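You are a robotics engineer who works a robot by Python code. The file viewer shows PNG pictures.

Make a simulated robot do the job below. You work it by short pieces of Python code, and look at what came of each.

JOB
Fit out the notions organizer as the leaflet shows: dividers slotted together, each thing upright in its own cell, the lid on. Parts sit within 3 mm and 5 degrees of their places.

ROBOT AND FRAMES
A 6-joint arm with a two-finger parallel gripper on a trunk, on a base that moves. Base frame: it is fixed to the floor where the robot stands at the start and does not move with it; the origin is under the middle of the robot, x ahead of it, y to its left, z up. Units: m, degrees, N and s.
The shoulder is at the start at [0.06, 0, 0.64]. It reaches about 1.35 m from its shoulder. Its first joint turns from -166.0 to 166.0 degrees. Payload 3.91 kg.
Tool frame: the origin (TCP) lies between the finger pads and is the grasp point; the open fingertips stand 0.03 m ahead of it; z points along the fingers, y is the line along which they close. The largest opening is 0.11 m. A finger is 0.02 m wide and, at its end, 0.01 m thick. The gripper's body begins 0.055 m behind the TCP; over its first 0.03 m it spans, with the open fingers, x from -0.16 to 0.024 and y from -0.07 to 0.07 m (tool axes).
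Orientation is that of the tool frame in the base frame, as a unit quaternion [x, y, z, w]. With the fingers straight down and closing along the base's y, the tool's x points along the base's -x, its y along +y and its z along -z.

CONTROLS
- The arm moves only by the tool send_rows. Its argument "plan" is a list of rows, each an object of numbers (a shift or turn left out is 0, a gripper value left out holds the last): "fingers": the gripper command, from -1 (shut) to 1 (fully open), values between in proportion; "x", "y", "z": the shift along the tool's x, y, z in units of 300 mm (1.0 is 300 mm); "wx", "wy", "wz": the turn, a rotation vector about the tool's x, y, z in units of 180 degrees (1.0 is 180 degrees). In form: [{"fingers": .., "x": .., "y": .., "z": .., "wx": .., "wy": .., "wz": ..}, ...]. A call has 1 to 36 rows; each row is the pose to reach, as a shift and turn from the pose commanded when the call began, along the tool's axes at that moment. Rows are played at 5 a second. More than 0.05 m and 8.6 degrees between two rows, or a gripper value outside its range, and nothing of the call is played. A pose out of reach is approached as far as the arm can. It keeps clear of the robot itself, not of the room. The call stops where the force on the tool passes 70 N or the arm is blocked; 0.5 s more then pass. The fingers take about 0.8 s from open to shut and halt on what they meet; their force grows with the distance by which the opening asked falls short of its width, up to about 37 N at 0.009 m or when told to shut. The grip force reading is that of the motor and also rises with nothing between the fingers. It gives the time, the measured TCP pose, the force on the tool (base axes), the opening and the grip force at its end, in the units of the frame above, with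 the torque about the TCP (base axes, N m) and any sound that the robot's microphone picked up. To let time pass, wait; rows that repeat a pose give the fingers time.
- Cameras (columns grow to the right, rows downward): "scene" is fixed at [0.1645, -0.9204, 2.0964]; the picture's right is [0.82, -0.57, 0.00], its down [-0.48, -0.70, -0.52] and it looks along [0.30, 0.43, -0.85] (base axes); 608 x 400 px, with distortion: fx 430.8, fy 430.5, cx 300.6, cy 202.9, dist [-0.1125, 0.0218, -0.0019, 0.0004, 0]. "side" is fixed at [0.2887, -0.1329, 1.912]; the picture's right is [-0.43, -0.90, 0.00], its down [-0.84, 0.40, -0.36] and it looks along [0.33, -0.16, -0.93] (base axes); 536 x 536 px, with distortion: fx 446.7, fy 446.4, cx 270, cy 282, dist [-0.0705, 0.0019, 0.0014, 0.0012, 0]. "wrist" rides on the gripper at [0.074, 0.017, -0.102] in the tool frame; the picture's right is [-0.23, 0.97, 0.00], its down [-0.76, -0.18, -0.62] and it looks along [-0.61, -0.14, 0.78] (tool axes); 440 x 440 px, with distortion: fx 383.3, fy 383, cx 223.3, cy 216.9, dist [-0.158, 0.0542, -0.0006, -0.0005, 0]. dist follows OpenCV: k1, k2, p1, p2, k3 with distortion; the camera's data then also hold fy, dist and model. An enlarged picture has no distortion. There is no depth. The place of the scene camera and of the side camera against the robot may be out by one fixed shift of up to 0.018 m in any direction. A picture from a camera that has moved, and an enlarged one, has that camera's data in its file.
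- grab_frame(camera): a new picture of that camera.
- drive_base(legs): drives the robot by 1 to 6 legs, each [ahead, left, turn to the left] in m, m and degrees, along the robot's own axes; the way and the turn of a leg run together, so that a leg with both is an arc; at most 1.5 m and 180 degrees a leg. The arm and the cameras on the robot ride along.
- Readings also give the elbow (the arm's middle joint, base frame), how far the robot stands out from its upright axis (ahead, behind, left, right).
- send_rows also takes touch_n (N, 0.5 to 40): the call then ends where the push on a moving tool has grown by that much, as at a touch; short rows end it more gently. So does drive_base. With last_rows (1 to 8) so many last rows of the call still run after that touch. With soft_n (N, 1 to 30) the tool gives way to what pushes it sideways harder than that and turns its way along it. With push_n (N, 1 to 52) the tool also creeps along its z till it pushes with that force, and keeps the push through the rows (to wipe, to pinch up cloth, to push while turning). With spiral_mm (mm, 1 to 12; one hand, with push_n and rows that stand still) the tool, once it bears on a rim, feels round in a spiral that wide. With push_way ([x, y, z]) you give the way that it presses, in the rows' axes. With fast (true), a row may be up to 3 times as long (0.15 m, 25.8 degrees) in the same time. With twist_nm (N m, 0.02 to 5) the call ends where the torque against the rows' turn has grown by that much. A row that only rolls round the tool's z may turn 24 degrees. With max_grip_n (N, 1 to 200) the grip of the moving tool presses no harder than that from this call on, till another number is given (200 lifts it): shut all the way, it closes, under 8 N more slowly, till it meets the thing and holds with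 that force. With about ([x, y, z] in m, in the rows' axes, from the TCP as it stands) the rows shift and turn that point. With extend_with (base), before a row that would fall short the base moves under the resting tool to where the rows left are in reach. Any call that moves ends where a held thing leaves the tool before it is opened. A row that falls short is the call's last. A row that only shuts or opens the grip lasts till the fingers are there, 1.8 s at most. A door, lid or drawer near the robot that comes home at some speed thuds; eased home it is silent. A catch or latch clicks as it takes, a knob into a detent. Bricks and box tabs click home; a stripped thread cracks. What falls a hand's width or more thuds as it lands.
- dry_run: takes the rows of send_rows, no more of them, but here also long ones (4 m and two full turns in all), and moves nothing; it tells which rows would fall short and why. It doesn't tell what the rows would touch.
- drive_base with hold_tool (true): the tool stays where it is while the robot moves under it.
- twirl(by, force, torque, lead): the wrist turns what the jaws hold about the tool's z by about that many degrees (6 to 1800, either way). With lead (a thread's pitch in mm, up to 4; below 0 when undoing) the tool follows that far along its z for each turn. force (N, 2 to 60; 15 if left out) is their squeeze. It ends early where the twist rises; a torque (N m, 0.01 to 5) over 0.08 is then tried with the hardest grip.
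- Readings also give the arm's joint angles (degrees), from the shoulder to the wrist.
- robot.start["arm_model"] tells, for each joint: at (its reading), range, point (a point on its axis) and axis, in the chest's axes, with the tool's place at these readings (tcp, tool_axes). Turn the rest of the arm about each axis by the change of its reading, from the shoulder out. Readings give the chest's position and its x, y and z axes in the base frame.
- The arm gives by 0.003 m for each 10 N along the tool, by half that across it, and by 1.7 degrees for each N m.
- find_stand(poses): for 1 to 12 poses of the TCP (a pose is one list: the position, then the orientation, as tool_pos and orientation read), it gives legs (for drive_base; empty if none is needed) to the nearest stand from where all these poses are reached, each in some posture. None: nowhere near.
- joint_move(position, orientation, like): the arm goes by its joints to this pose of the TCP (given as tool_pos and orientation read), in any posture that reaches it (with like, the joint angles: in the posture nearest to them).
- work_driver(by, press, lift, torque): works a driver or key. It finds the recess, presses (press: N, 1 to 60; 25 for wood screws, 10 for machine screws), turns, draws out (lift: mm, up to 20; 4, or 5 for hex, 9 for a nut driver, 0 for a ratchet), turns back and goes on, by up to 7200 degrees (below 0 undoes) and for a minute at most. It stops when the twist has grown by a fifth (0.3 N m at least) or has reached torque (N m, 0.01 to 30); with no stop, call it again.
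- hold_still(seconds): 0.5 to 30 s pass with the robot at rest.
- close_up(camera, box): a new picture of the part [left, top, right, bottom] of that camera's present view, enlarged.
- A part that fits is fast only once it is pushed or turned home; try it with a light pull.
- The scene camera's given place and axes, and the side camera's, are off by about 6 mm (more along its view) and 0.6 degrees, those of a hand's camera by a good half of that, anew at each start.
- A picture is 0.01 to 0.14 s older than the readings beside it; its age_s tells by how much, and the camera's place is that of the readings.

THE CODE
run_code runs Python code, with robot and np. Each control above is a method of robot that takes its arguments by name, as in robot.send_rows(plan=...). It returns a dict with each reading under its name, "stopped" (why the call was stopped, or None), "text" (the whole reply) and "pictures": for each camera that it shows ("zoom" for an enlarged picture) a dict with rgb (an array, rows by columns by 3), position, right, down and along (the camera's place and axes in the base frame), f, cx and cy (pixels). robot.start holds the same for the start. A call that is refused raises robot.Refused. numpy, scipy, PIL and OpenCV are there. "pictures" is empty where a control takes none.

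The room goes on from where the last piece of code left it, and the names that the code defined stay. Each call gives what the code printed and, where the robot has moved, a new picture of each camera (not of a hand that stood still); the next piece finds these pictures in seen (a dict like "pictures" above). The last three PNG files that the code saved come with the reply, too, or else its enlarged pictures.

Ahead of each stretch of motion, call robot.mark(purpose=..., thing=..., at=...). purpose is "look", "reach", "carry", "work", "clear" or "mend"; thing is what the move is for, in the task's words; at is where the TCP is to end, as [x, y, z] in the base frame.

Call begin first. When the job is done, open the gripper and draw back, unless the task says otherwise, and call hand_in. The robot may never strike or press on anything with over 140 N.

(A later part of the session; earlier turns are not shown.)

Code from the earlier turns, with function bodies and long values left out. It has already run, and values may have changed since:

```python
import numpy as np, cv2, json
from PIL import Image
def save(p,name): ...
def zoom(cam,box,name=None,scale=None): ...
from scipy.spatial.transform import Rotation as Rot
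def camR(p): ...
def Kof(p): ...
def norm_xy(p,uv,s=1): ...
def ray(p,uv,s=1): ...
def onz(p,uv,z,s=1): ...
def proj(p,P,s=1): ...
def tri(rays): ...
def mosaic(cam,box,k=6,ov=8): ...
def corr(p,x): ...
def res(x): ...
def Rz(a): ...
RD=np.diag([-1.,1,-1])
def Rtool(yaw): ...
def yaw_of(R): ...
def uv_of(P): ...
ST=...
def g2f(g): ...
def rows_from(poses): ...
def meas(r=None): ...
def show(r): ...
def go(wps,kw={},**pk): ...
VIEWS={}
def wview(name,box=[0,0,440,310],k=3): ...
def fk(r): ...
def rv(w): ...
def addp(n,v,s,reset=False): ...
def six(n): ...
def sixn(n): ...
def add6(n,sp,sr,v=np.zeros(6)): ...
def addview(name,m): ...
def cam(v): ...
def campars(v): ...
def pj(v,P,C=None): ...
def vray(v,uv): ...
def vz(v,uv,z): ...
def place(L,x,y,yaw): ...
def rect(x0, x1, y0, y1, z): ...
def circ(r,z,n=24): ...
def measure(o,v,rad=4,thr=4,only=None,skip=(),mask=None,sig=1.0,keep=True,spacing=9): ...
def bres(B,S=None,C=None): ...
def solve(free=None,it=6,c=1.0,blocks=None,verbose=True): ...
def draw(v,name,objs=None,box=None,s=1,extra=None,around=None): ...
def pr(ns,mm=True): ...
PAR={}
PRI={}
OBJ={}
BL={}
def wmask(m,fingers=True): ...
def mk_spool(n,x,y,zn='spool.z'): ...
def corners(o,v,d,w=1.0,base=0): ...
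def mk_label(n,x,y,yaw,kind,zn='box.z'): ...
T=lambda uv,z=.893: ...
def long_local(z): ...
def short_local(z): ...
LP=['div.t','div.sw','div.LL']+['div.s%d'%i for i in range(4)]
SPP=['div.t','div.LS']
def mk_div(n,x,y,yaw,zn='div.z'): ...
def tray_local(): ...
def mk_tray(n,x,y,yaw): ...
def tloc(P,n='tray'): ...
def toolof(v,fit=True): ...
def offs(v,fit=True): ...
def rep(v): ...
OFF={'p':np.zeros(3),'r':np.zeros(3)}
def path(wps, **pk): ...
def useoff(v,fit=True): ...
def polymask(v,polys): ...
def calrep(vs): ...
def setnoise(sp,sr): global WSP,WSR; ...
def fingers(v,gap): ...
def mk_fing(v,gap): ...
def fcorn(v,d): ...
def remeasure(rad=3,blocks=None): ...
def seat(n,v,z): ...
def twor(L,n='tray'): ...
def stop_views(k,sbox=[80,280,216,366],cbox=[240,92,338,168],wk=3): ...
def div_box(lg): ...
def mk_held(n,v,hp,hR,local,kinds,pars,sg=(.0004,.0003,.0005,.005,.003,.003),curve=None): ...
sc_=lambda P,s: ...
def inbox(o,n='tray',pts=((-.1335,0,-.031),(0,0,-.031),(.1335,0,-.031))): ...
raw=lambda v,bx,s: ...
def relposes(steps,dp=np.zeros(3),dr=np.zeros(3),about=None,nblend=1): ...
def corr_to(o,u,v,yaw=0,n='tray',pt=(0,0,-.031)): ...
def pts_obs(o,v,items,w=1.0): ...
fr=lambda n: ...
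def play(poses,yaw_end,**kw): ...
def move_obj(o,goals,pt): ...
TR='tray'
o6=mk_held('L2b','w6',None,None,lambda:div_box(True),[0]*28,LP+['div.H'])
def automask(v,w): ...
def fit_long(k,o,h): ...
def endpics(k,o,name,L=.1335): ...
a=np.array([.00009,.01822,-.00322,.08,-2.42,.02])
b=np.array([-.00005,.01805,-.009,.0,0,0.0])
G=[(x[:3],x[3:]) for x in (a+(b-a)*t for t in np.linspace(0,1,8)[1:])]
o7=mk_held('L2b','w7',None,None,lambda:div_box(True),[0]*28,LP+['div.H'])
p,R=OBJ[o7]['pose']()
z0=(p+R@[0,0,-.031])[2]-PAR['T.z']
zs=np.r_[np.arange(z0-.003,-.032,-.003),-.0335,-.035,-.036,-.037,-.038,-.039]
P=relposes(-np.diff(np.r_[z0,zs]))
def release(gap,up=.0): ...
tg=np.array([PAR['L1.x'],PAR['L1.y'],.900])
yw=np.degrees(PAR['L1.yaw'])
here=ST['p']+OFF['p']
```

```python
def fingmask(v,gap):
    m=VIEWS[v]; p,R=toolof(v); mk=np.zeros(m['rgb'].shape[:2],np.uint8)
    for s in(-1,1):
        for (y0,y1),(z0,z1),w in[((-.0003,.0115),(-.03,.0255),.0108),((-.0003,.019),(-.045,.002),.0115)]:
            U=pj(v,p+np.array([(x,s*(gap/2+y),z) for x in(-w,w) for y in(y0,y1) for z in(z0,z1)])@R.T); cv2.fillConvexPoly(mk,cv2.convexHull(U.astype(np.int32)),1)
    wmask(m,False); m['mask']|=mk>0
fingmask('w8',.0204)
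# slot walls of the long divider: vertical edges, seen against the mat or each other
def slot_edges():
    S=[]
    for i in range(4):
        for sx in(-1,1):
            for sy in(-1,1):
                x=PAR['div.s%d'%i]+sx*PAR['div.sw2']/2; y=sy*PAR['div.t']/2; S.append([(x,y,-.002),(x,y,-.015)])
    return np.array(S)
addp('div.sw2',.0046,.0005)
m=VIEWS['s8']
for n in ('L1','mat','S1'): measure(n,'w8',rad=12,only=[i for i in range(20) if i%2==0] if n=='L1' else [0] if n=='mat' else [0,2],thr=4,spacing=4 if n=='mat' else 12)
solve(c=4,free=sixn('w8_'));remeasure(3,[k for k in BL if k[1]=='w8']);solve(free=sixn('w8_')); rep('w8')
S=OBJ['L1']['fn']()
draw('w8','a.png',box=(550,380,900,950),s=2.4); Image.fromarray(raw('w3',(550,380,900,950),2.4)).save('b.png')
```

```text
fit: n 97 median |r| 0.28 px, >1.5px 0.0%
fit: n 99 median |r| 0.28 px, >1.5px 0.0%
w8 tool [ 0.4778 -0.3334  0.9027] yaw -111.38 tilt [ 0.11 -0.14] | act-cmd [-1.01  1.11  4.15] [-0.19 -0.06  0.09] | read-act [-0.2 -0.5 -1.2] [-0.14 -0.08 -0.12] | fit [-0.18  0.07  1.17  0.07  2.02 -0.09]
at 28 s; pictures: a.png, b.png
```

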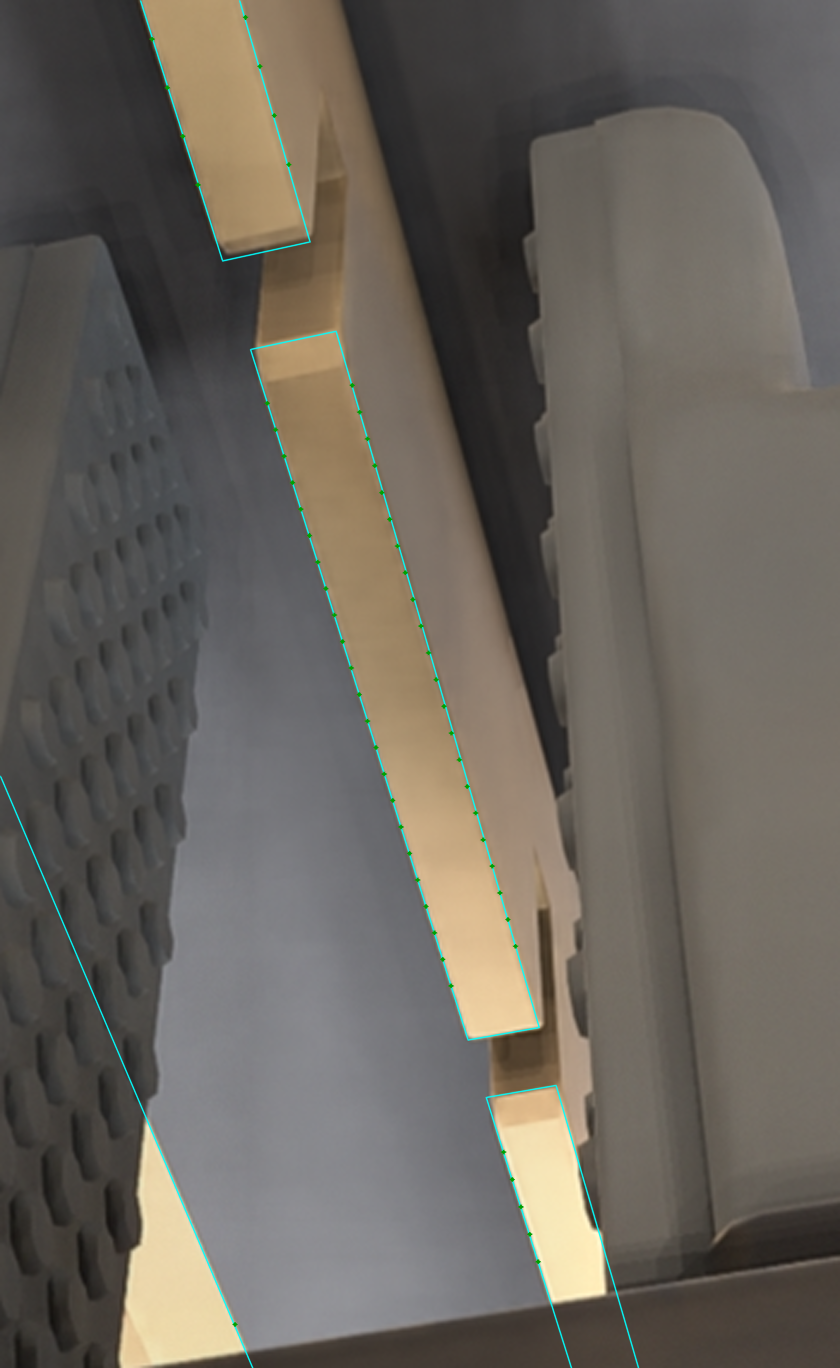

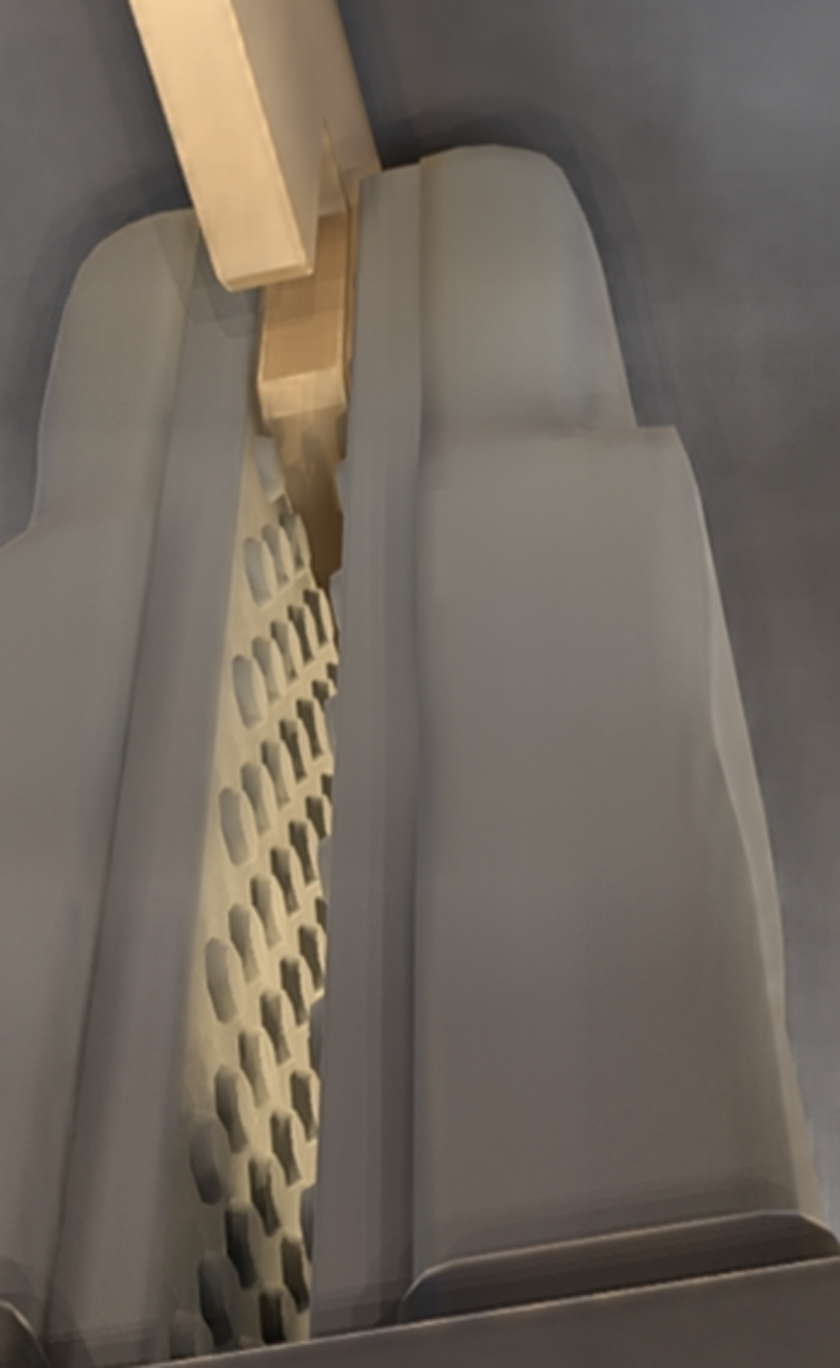

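```python
useoff('w8'); tg=np.array([PAR['L1.x'],PAR['L1.y'],.897])
P=path([(tg,yw,.014)],acc=.004); P+=[(P[-1][0],P[-1][1],0.0)]
r=play(P,yw)
m=wview('w9'); addview('w9',m); fingmask('w9',.003)
for n in ('L1','mat','S1'): measure(n,'w9',rad=12,only=[i for i in range(20) if i%2==0] if n=='L1' else [0] if n=='mat' else [0,2],thr=4,spacing=4 if n=='mat' else 12)
solve(c=4,free=sixn('w9_'));remeasure(3,[k for k in BL if k[1]=='w9']);solve(free=sixn('w9_')); rep('w9')
hp,hR=seat('L1','w9',PAR['div.z']); print(hp*1e3,Rot.from_matrix(hR@RD.T).as_rotvec(degrees=True))
draw('w9','a.png')
```

```text
t 29.1 pos [ 0.4768 -0.3335  0.8975] yaw -111.44 tilt [ 0.29 -0.22] cmd-meas mm [ 2.1 -0.3 -4.6] F [-0.3, -1.6, 5.0] T [-0.09, -0.03, -0.02] gap 0.0032 36.2 stop None
    joint angles: [38.6, -4.8, 0.0, 113.2, 0.1, 71.2, 72.8] | joints allow a turn about the tool's z of: [100.0, -240.0]
w9 cam in tool [ 0.075   0.018  -0.1028] [-27.4109 -34.5921  98.6555]
fit: n 43 median |r| 0.62 px, >1.5px 0.0%
fit: n 48 median |r| 0.57 px, >1.5px 0.0%
w9 tool [ 0.4781 -0.333   0.9006] yaw -111.33 tilt [ 0.02 -0.2 ] | act-cmd [-0.78  0.86  7.76] [-0.39 -0.08  0.14] | read-act [-1.3 -0.5 -3.1] [-0.02 -0.27 -0.11] | fit [ 0.67 -0.26  2.11  0.68  3.41 -0.46]
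[ 0.1671 -0.3143  5.7411] [0.0891 0.1746 0.0451]
at 29 s; pictures: scene, wrist, side, a.png
```

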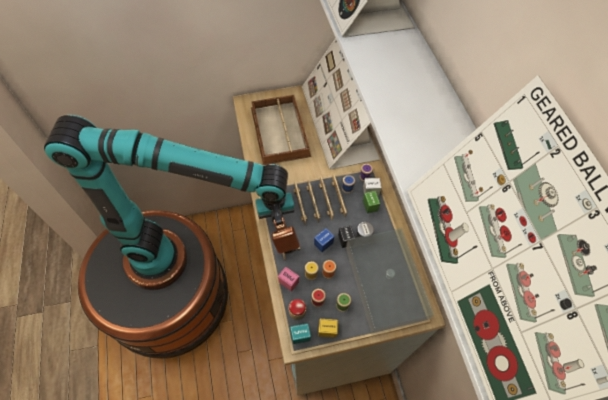

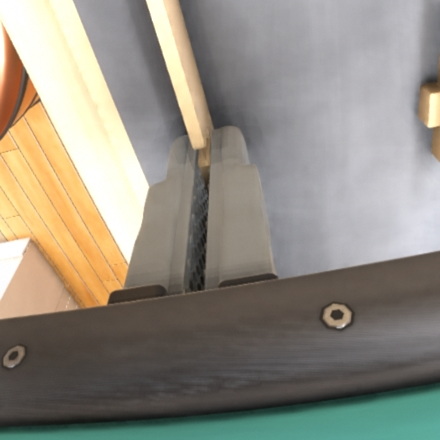

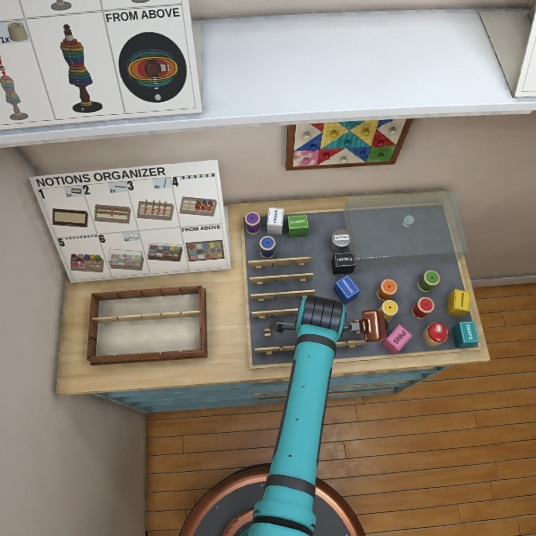

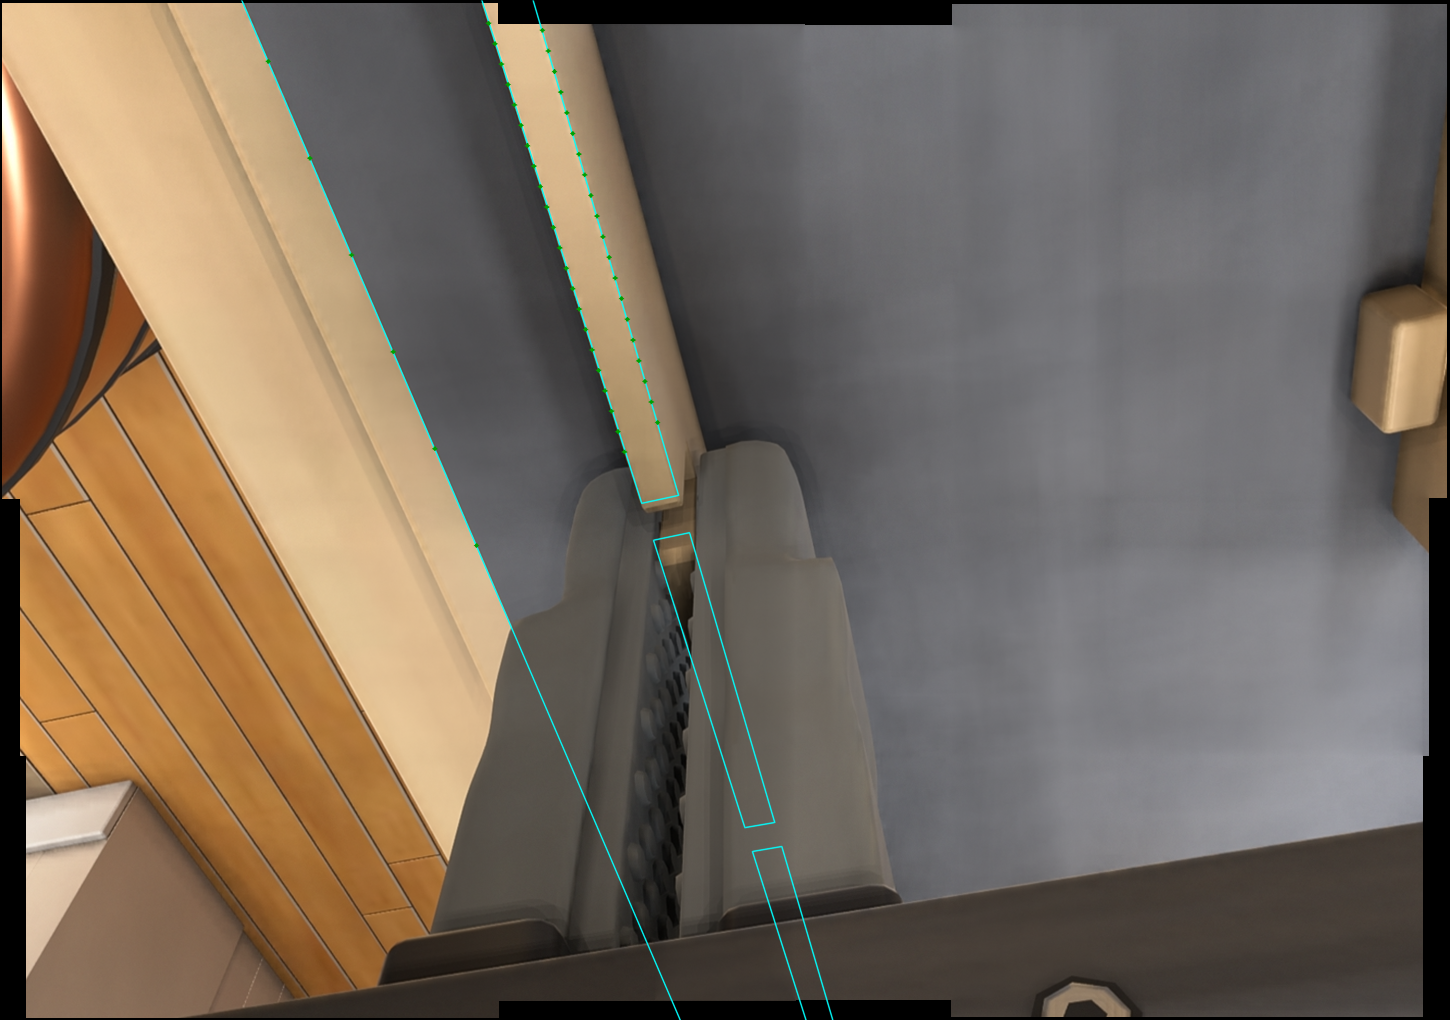

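```python
for k in [k for k in BL if k[1] in('w8','w9')]: BL.pop(k)
hp=np.array([0,0,.0036])
OFF['p']=np.array([-.00155,.0025,.0030]);OFF['r']=np.radians([-.15,0,.17])
ty=np.degrees(PAR['tray.yaw'])
tg=twor([0,-.030,PAR['T.z']+.004+.031])-Rtool(ty)@hp; print(tg)
robot.mark(purpose='carry',thing='long divider',at=[float(x) for x in tg])
up=ST['p']+OFF['p']
W=[(up+[0,0,.07],yw,None),(tg+[0,0,.03],ty,None),(tg,ty,None)]
P=path(W,acc=.010,end_step=.003,rad=.04); print(len(P))
r=play(P,ty)
stop_views(10)
o10=mk_held('L1','w10',hp,RD,lambda:div_box(True),[0]*28,LP+['div.H'],sg=(.001,.0002,.001,.004,.005,.003))
def mk_placed(n,u,v,yaw=0,lg=True):
    """divider lying in the tray, free to shift and lean a little"""
    for i,s in enumerate((.001,.001,.002,.02 if lg else .02,.01,.005)): addp(n+'p%d'%i,0,s,True)
    def pose():
        x=six(n+'p'); Rt=Rz(np.degrees(PAR[TR+'.yaw'])); return twor([u+x[0],v+x[1],PAR['T.zf']+PAR['div.H']+x[2]],TR),Rt@Rz(yaw)@rv(x[3:])
    def fn(): p,R=pose(); return p+div_box(lg)@R.T
    OBJ[n]=dict(fn=fn,pose=pose,kinds=[0]*(28 if lg else 12),pars=sixn(n+'p')+[TR+'.x',TR+'.y',TR+'.yaw','T.zf','div.H']+(LP if lg else SPP)); return n
mk_placed('L2t',0,.018)
for rad in(3,2):
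    measure('L2t','s8',rad=rad,thr=2,only=list(range(0,20,2))+[20,3],spacing=6);measure('L2t','c8',rad=rad,thr=2,only=list(range(0,20,2))+[20,17],spacing=6);solve(free=sixn('L2tp'))
inbox('L2t')
rep('w10');draw('w10','a.png',objs=['tray',o10,'L2t']);draw('s10','b.png',objs=[o10],s=1.7);draw('c10','c.png',objs=[o10],s=2.2)
```

```text
[0.6724 0.0115 0.938 ]
20
t 34.1 pos [0.6719 0.0107 0.9365] yaw -111.44 tilt [ 0.13 -0.19] cmd-meas mm [ 2.  -1.7 -1.5] F [-0.7, -0.3, 0.0] T [-0.02, -0.02, -0.01] gap 0.0029 37.1 stop None
    joint angles: [-1.1, 1.9, 0.0, 102.0, -0.1, 75.8, 112.6] | joints allow a turn about the tool's z of: [60.0, -280.0]
w10 cam in tool [ 0.0745  0.0167 -0.1037] [-27.3524 -34.5463  98.764 ]
fit: n 306 median |r| 0.11 px, >1.5px 7.8%
fit: n 296 median |r| 0.10 px, >1.5px 3.7%
in tray (mm): [[-133.77, 19.0, -37.06], [-0.28, 18.6, -36.0], [133.22, 18.19, -34.94]] rot [ 0.09 -0.45 -0.17]
w10 tool [0.6717 0.0116 0.9382] yaw -111.40 tilt [ 0.11 -0.15] | act-cmd [-2.28  2.6   3.21] [-0.3  -0.11  0.34] | read-act [ 0.2 -0.9 -1.7] [-0.04 -0.02 -0.05] | fit [0. 0. 0. 0. 0. 0.]
at 34 s; pictures: scene, wrist, side, a.png, b.png, c.png
```

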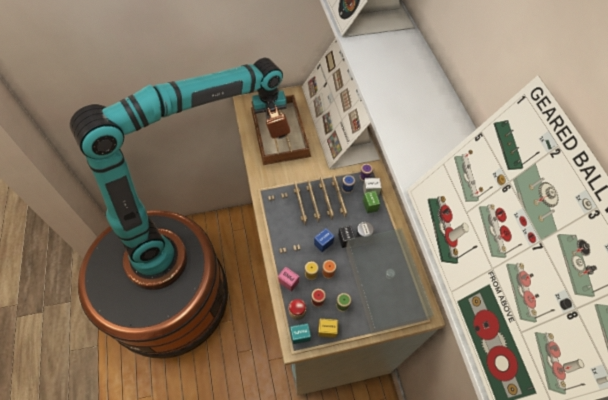

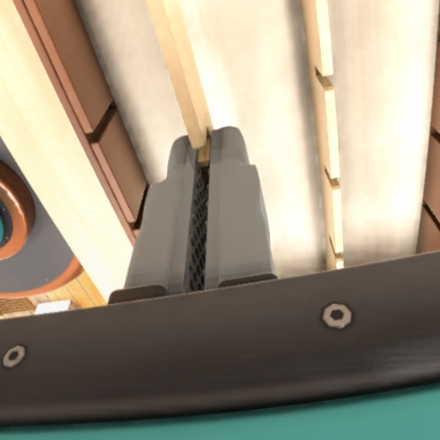

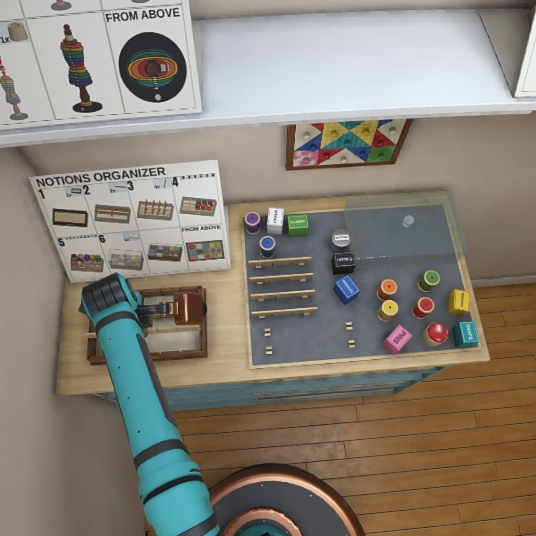

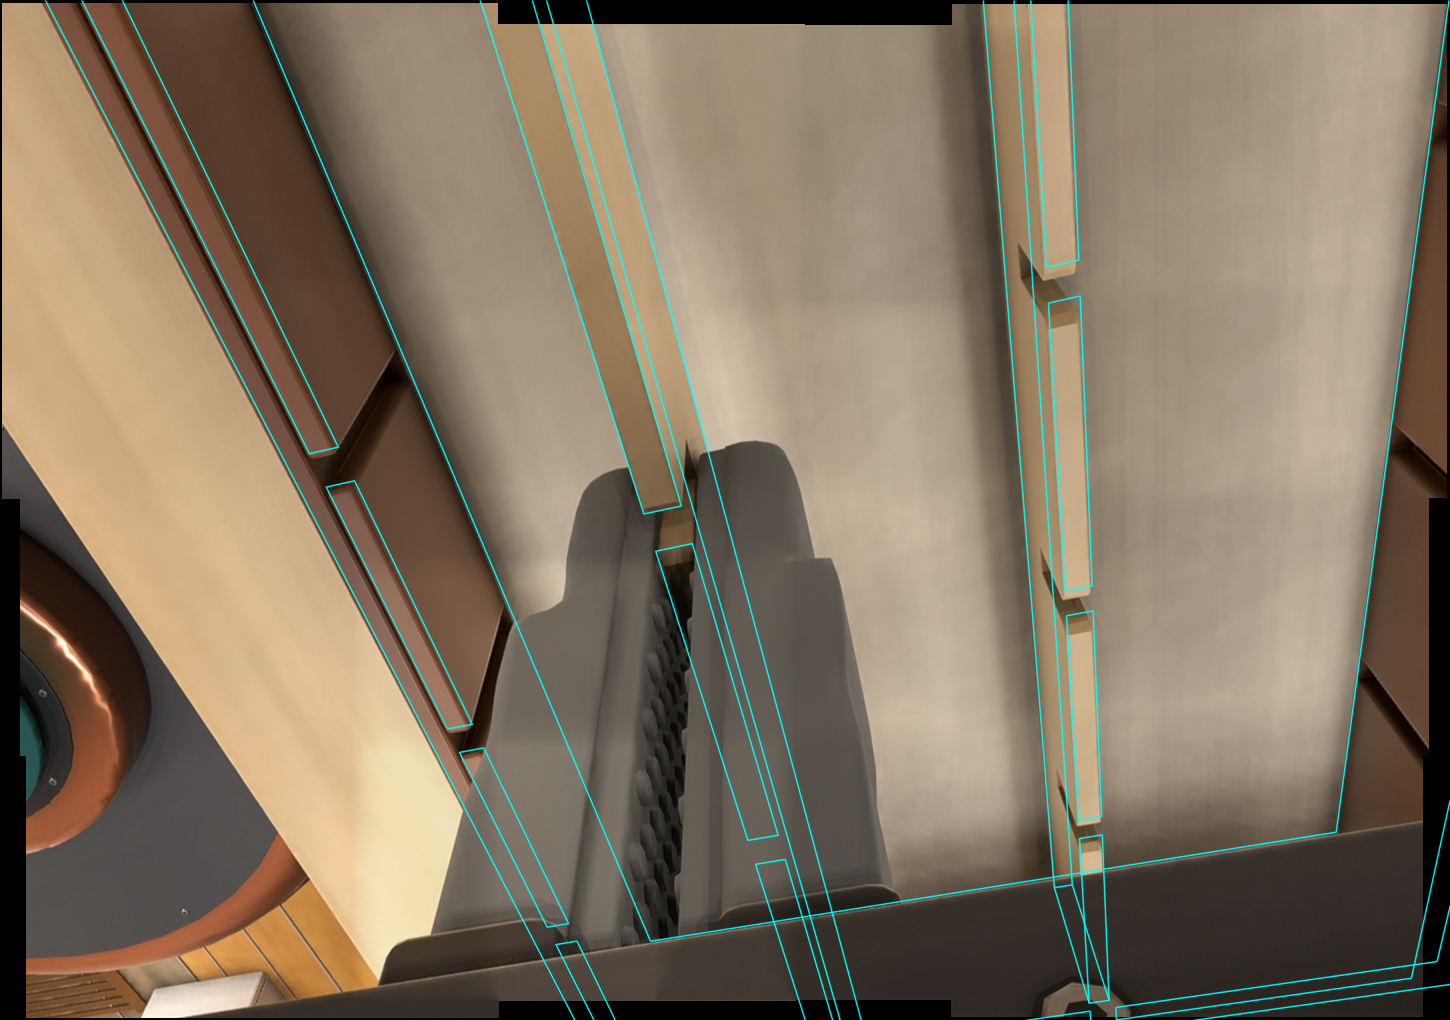

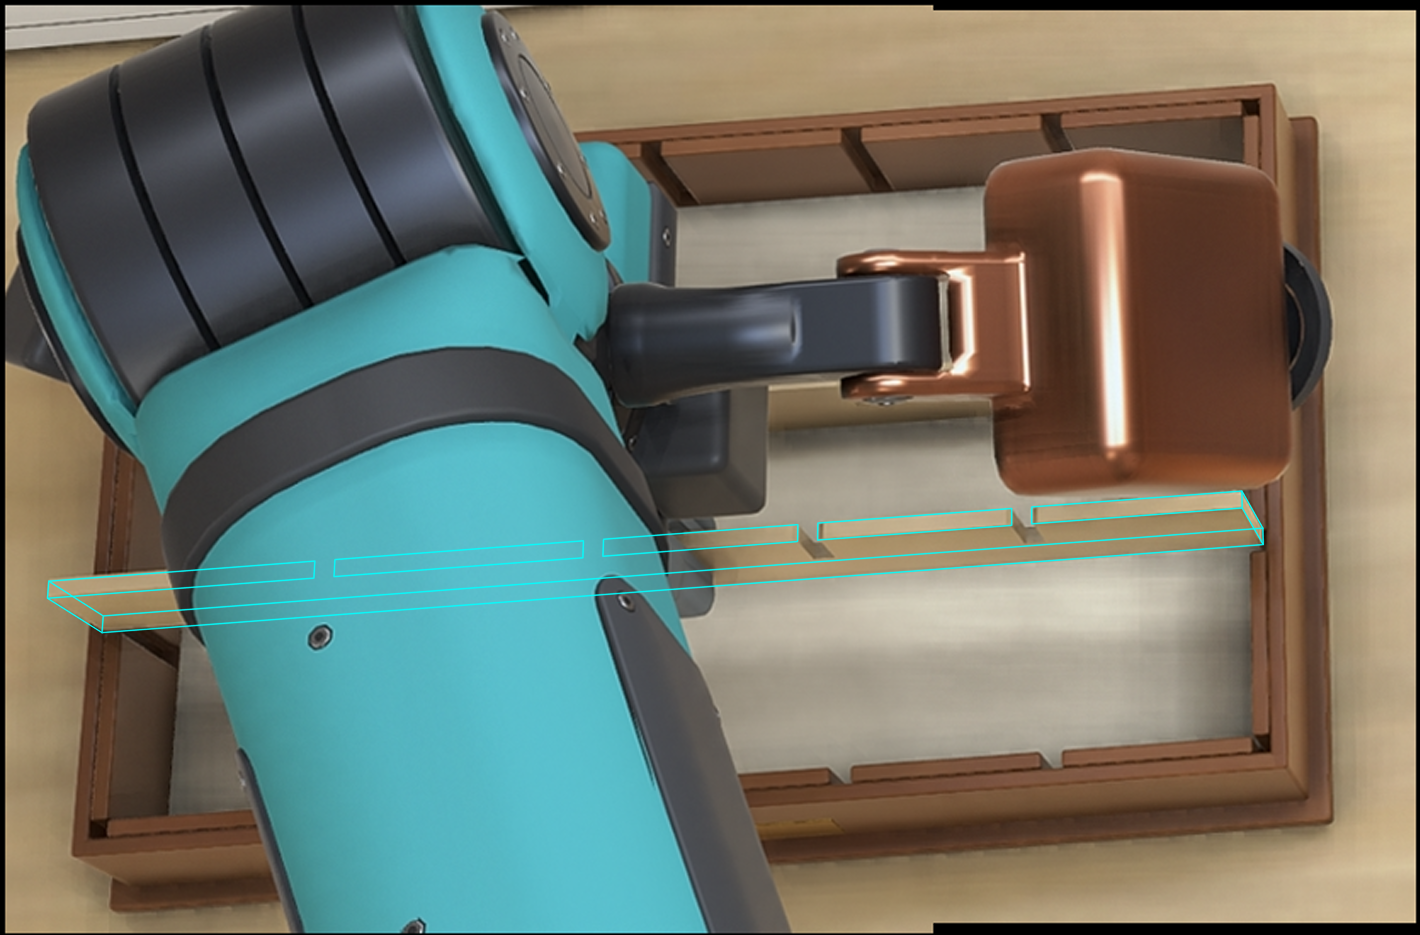

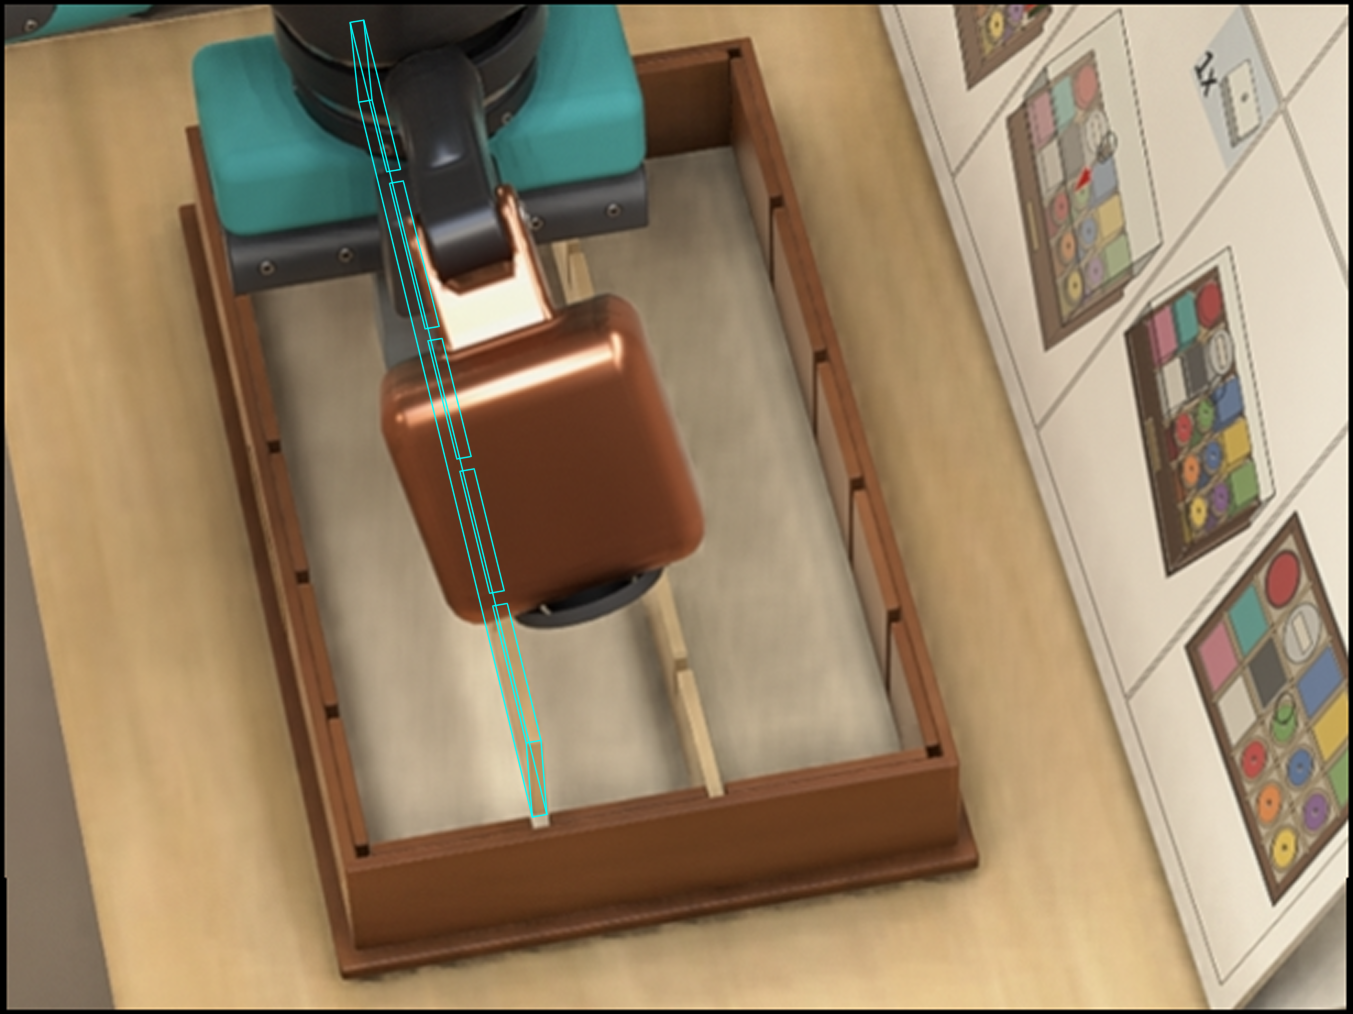

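```python
fit_long(10,o10,'L1'); endpics(10,o10,'b.png'); 
a=draw('c8',None,box=(200,20,380,380),s=3.5); Image.fromarray(np.hstack([a,raw('c8',(200,20,380,380),3.5)])).save('a.png'); draw('w10','c.png')
```

```text
fit: n 223 median |r| 0.30 px, >1.5px 10.3%
in tray (mm): [[-133.48, -30.52, 3.59], [0.02, -30.3, 3.59], [133.52, -30.09, 3.59]] rot [-0.13 -0.    0.09]
w10 tool [0.6722 0.0115 0.9379] yaw -111.41 tilt [ 0.02 -0.08] | act-cmd [-1.71  2.49  2.92] [-0.23 -0.02  0.34] | read-act [-0.3 -0.8 -1.4] [-0.11 -0.11 -0.04] | fit [ 0.73 -0.25 -0.27  1.3   1.52 -0.14]
L1h0 0.05(0.71), L1h1 -0.09(0.06), L1h2 0.33(0.29), L1h3 3.07(2.62), L1h4 1.10(2.03), L1h5 1.30(0.68)
at 34 s; pictures: b.png, a.png, c.png
```

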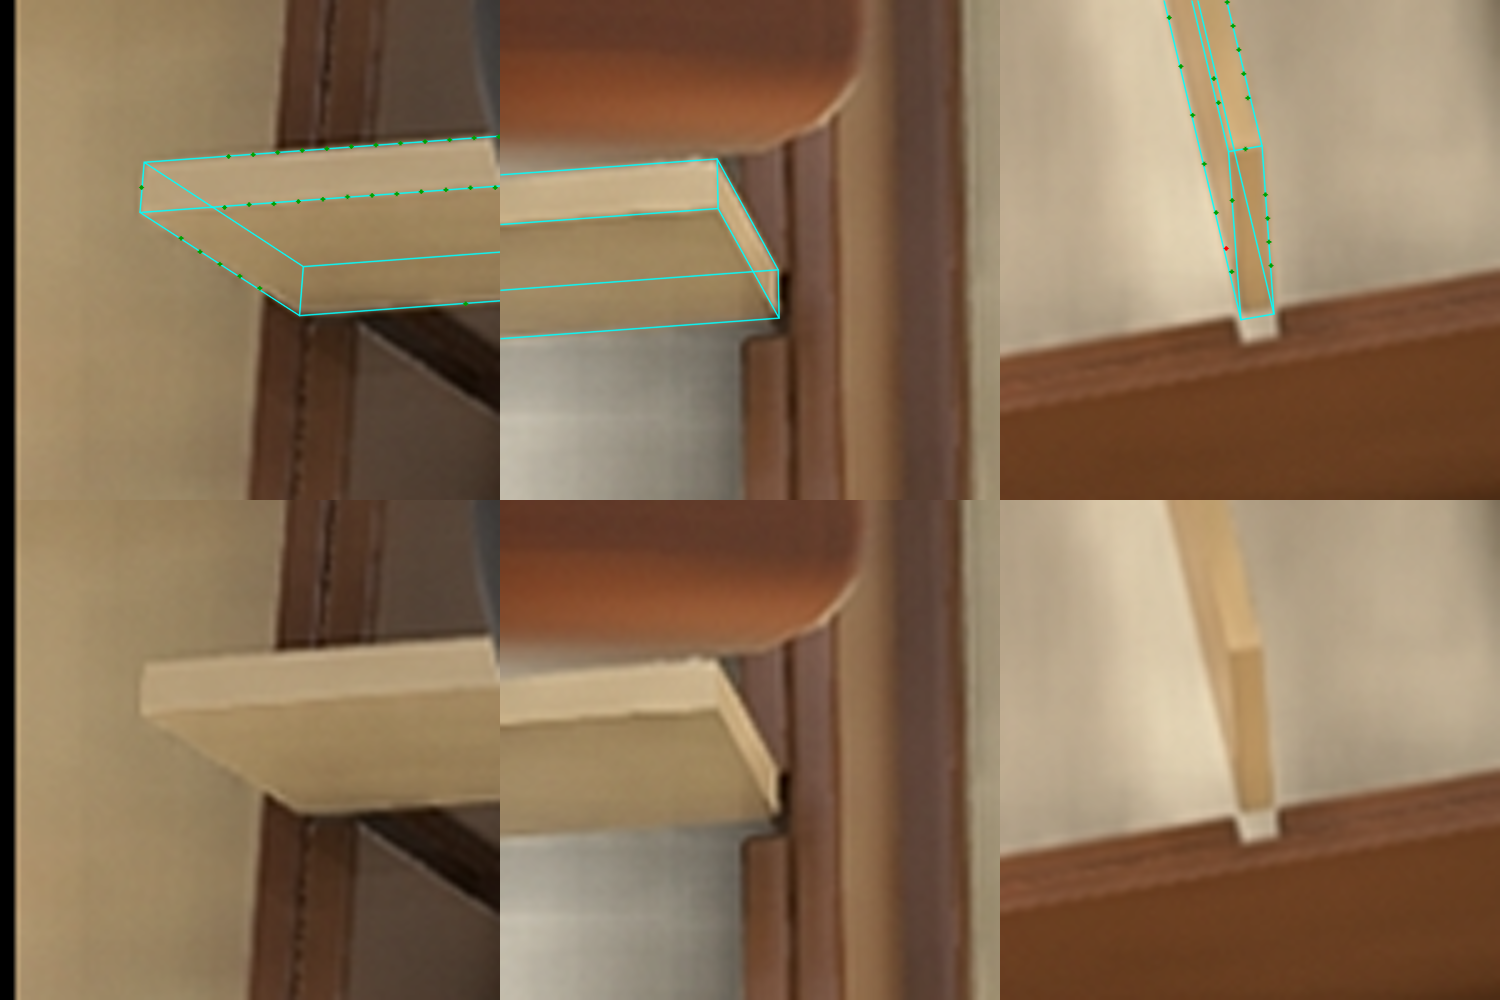

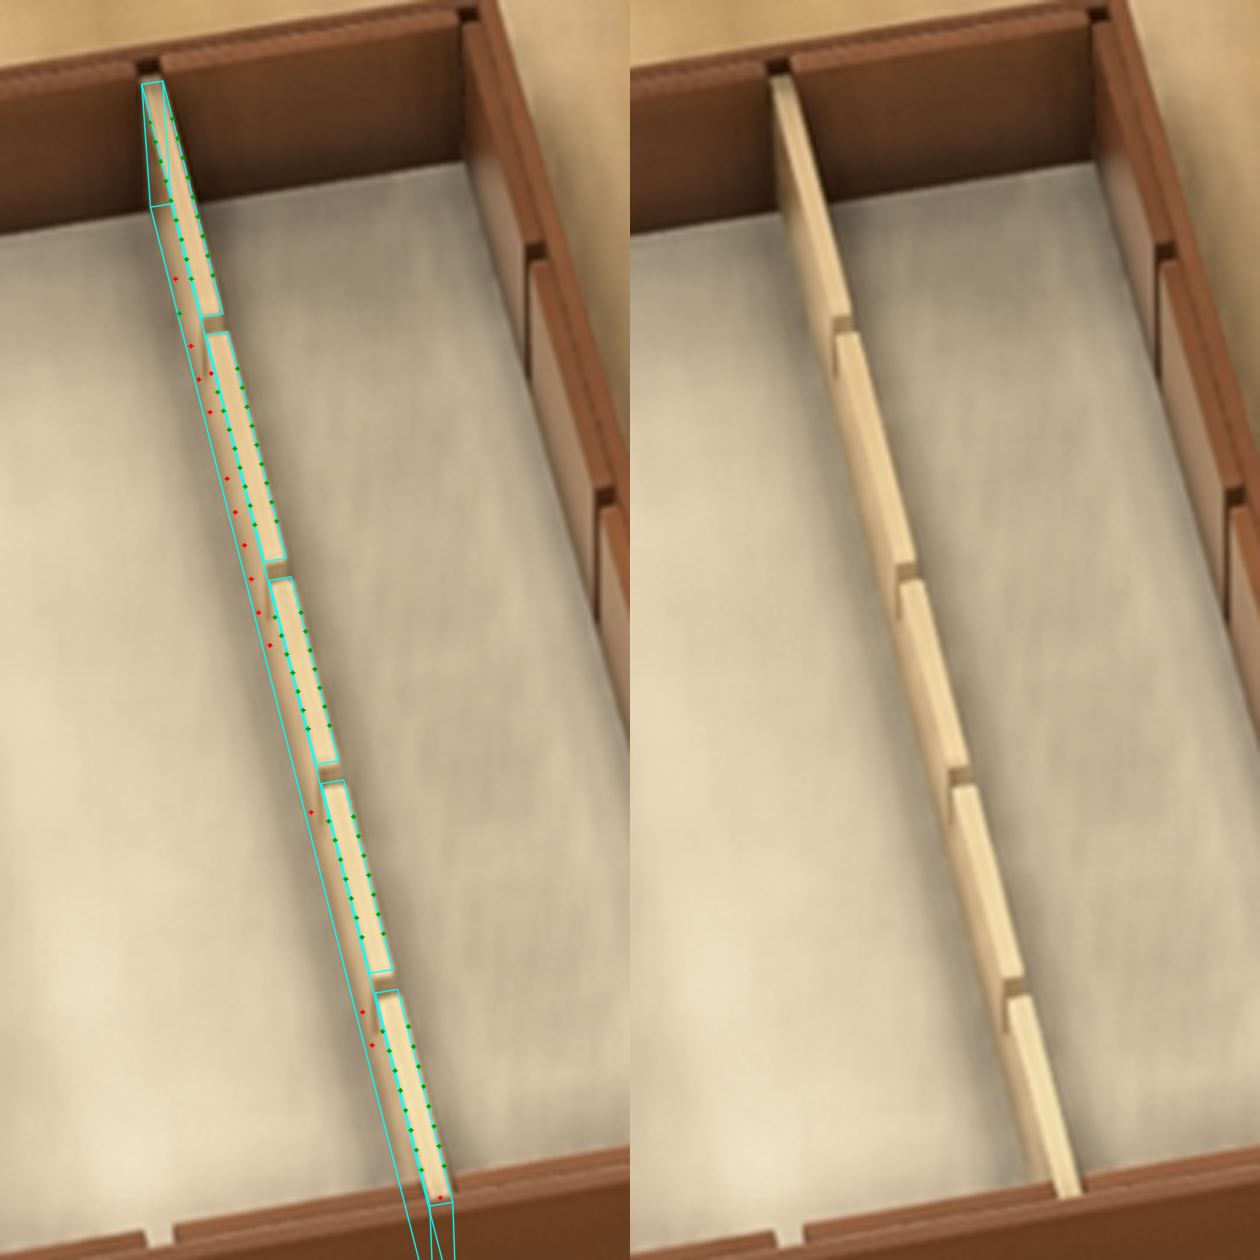

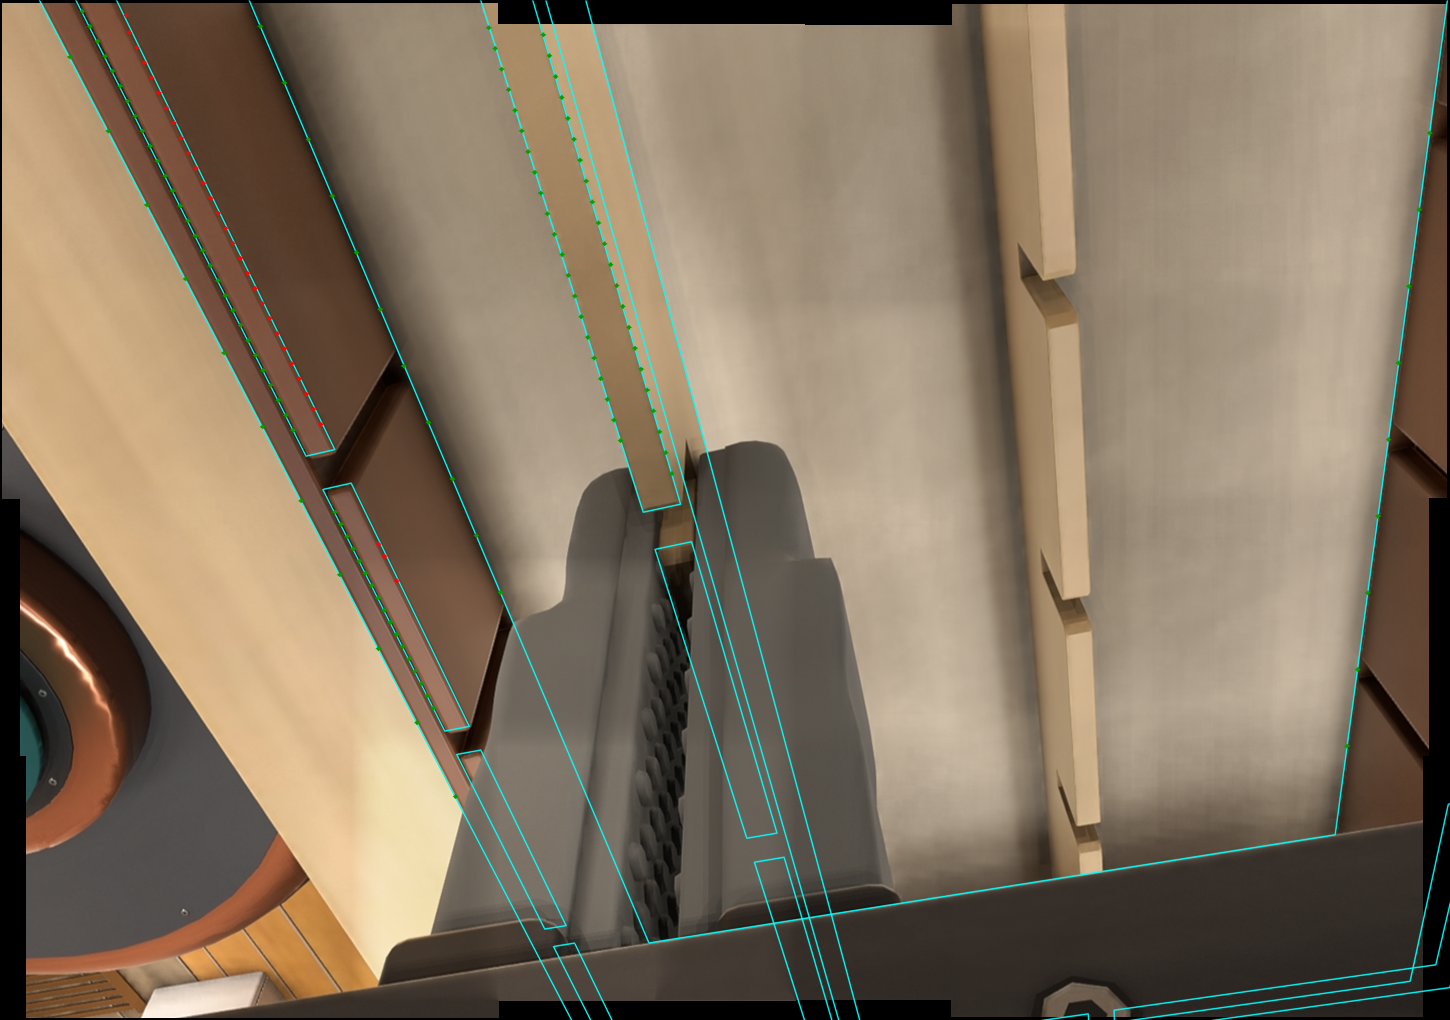

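```python
for i,s in((2,.0001),(4,.0005)): PRI['L2tp%d'%i]=(0,s)
BL[('L2t','c8')]['args']['only']=list(range(0,20,2)); remeasure(2,[('L2t','c8')]); solve(free=sixn('L2tp')); inbox('L2t')
G=[(np.array([0,-.030,z]),np.array([-.13,0,0])) for z in(.0025,.0017,.0013)]
P=move_obj(o10,G,np.array([0,0,-.031]))
r=play(P,ST['yaw'])
stop_views(11)
o11=mk_held('L1','w11',None,None,lambda:div_box(True),[0]*28,LP+['div.H'])
fit_long(11,o11,'L1'); endpics(11,o11,'b.png'); inbox(o10); rep('w10')
```

```text
fit: n 281 median |r| 0.12 px, >1.5px 0.0%
in tray (mm): [[-133.25, 18.34, -35.29], [0.25, 18.24, -35.28], [133.75, 18.13, -35.28]] rot [-0.21 -0.   -0.04]
t 34.8 pos [0.673  0.0101 0.9367] yaw -111.51 tilt [ 0.13 -0.19] cmd-meas mm [ 1.2 -1.2 -4. ] F [-0.7, 0.2, -0.2] T [0.0, 0.02, -0.01] gap 0.0029 37.4 stop None
    joint angles: [-1.0, 1.9, 0.0, 102.1, -0.1, 75.7, 112.5] | joints allow a turn about the tool's z of: [60.0, -280.0]
w11 cam in tool [ 0.0744  0.0156 -0.101 ] [-27.4125 -34.472   98.6445]
fit: n 343 median |r| 0.24 px, >1.5px 7.9%
in tray (mm): [[-132.6, -30.15, 2.17], [0.9, -29.94, 2.17], [134.4, -29.72, 2.17]] rot [-0.16 -0.    0.09]
w11 tool [0.6723 0.0106 0.9365] yaw -111.40 tilt [ 0.03 -0.09] | act-cmd [-1.96  1.64  3.78] [-0.24 -0.03  0.43] | read-act [ 0.7 -0.5  0.2] [-0.1 -0.1 -0.1] | fit [ 0.66 -0.77  0.79  1.39  2.02 -1.4 ]
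L1h0 0.03(0.13), L1h1 -0.08(0.02), L1h2 0.33(0.11), L1h3 3.87(2.06), L1h4 1.25(1.28), L1h5 1.32(0.36)
in tray (mm): [[-133.47, -30.53, 3.61], [0.03, -30.32, 3.59], [133.53, -30.11, 3.57]] rot [-0.17  0.01  0.09]
w10 tool [0.6722 0.0115 0.9379] yaw -111.41 tilt [ 0.02 -0.08] | act-cmd [-1.71  2.49  2.92] [-0.23 -0.02  0.34] | read-act [-0.3 -0.8 -1.4] [-0.11 -0.11 -0.04] | fit [ 0.73 -0.25 -0.27  1.3   1.52 -0.14]
at 35 s; pictures: scene, wrist, side, b.png
```

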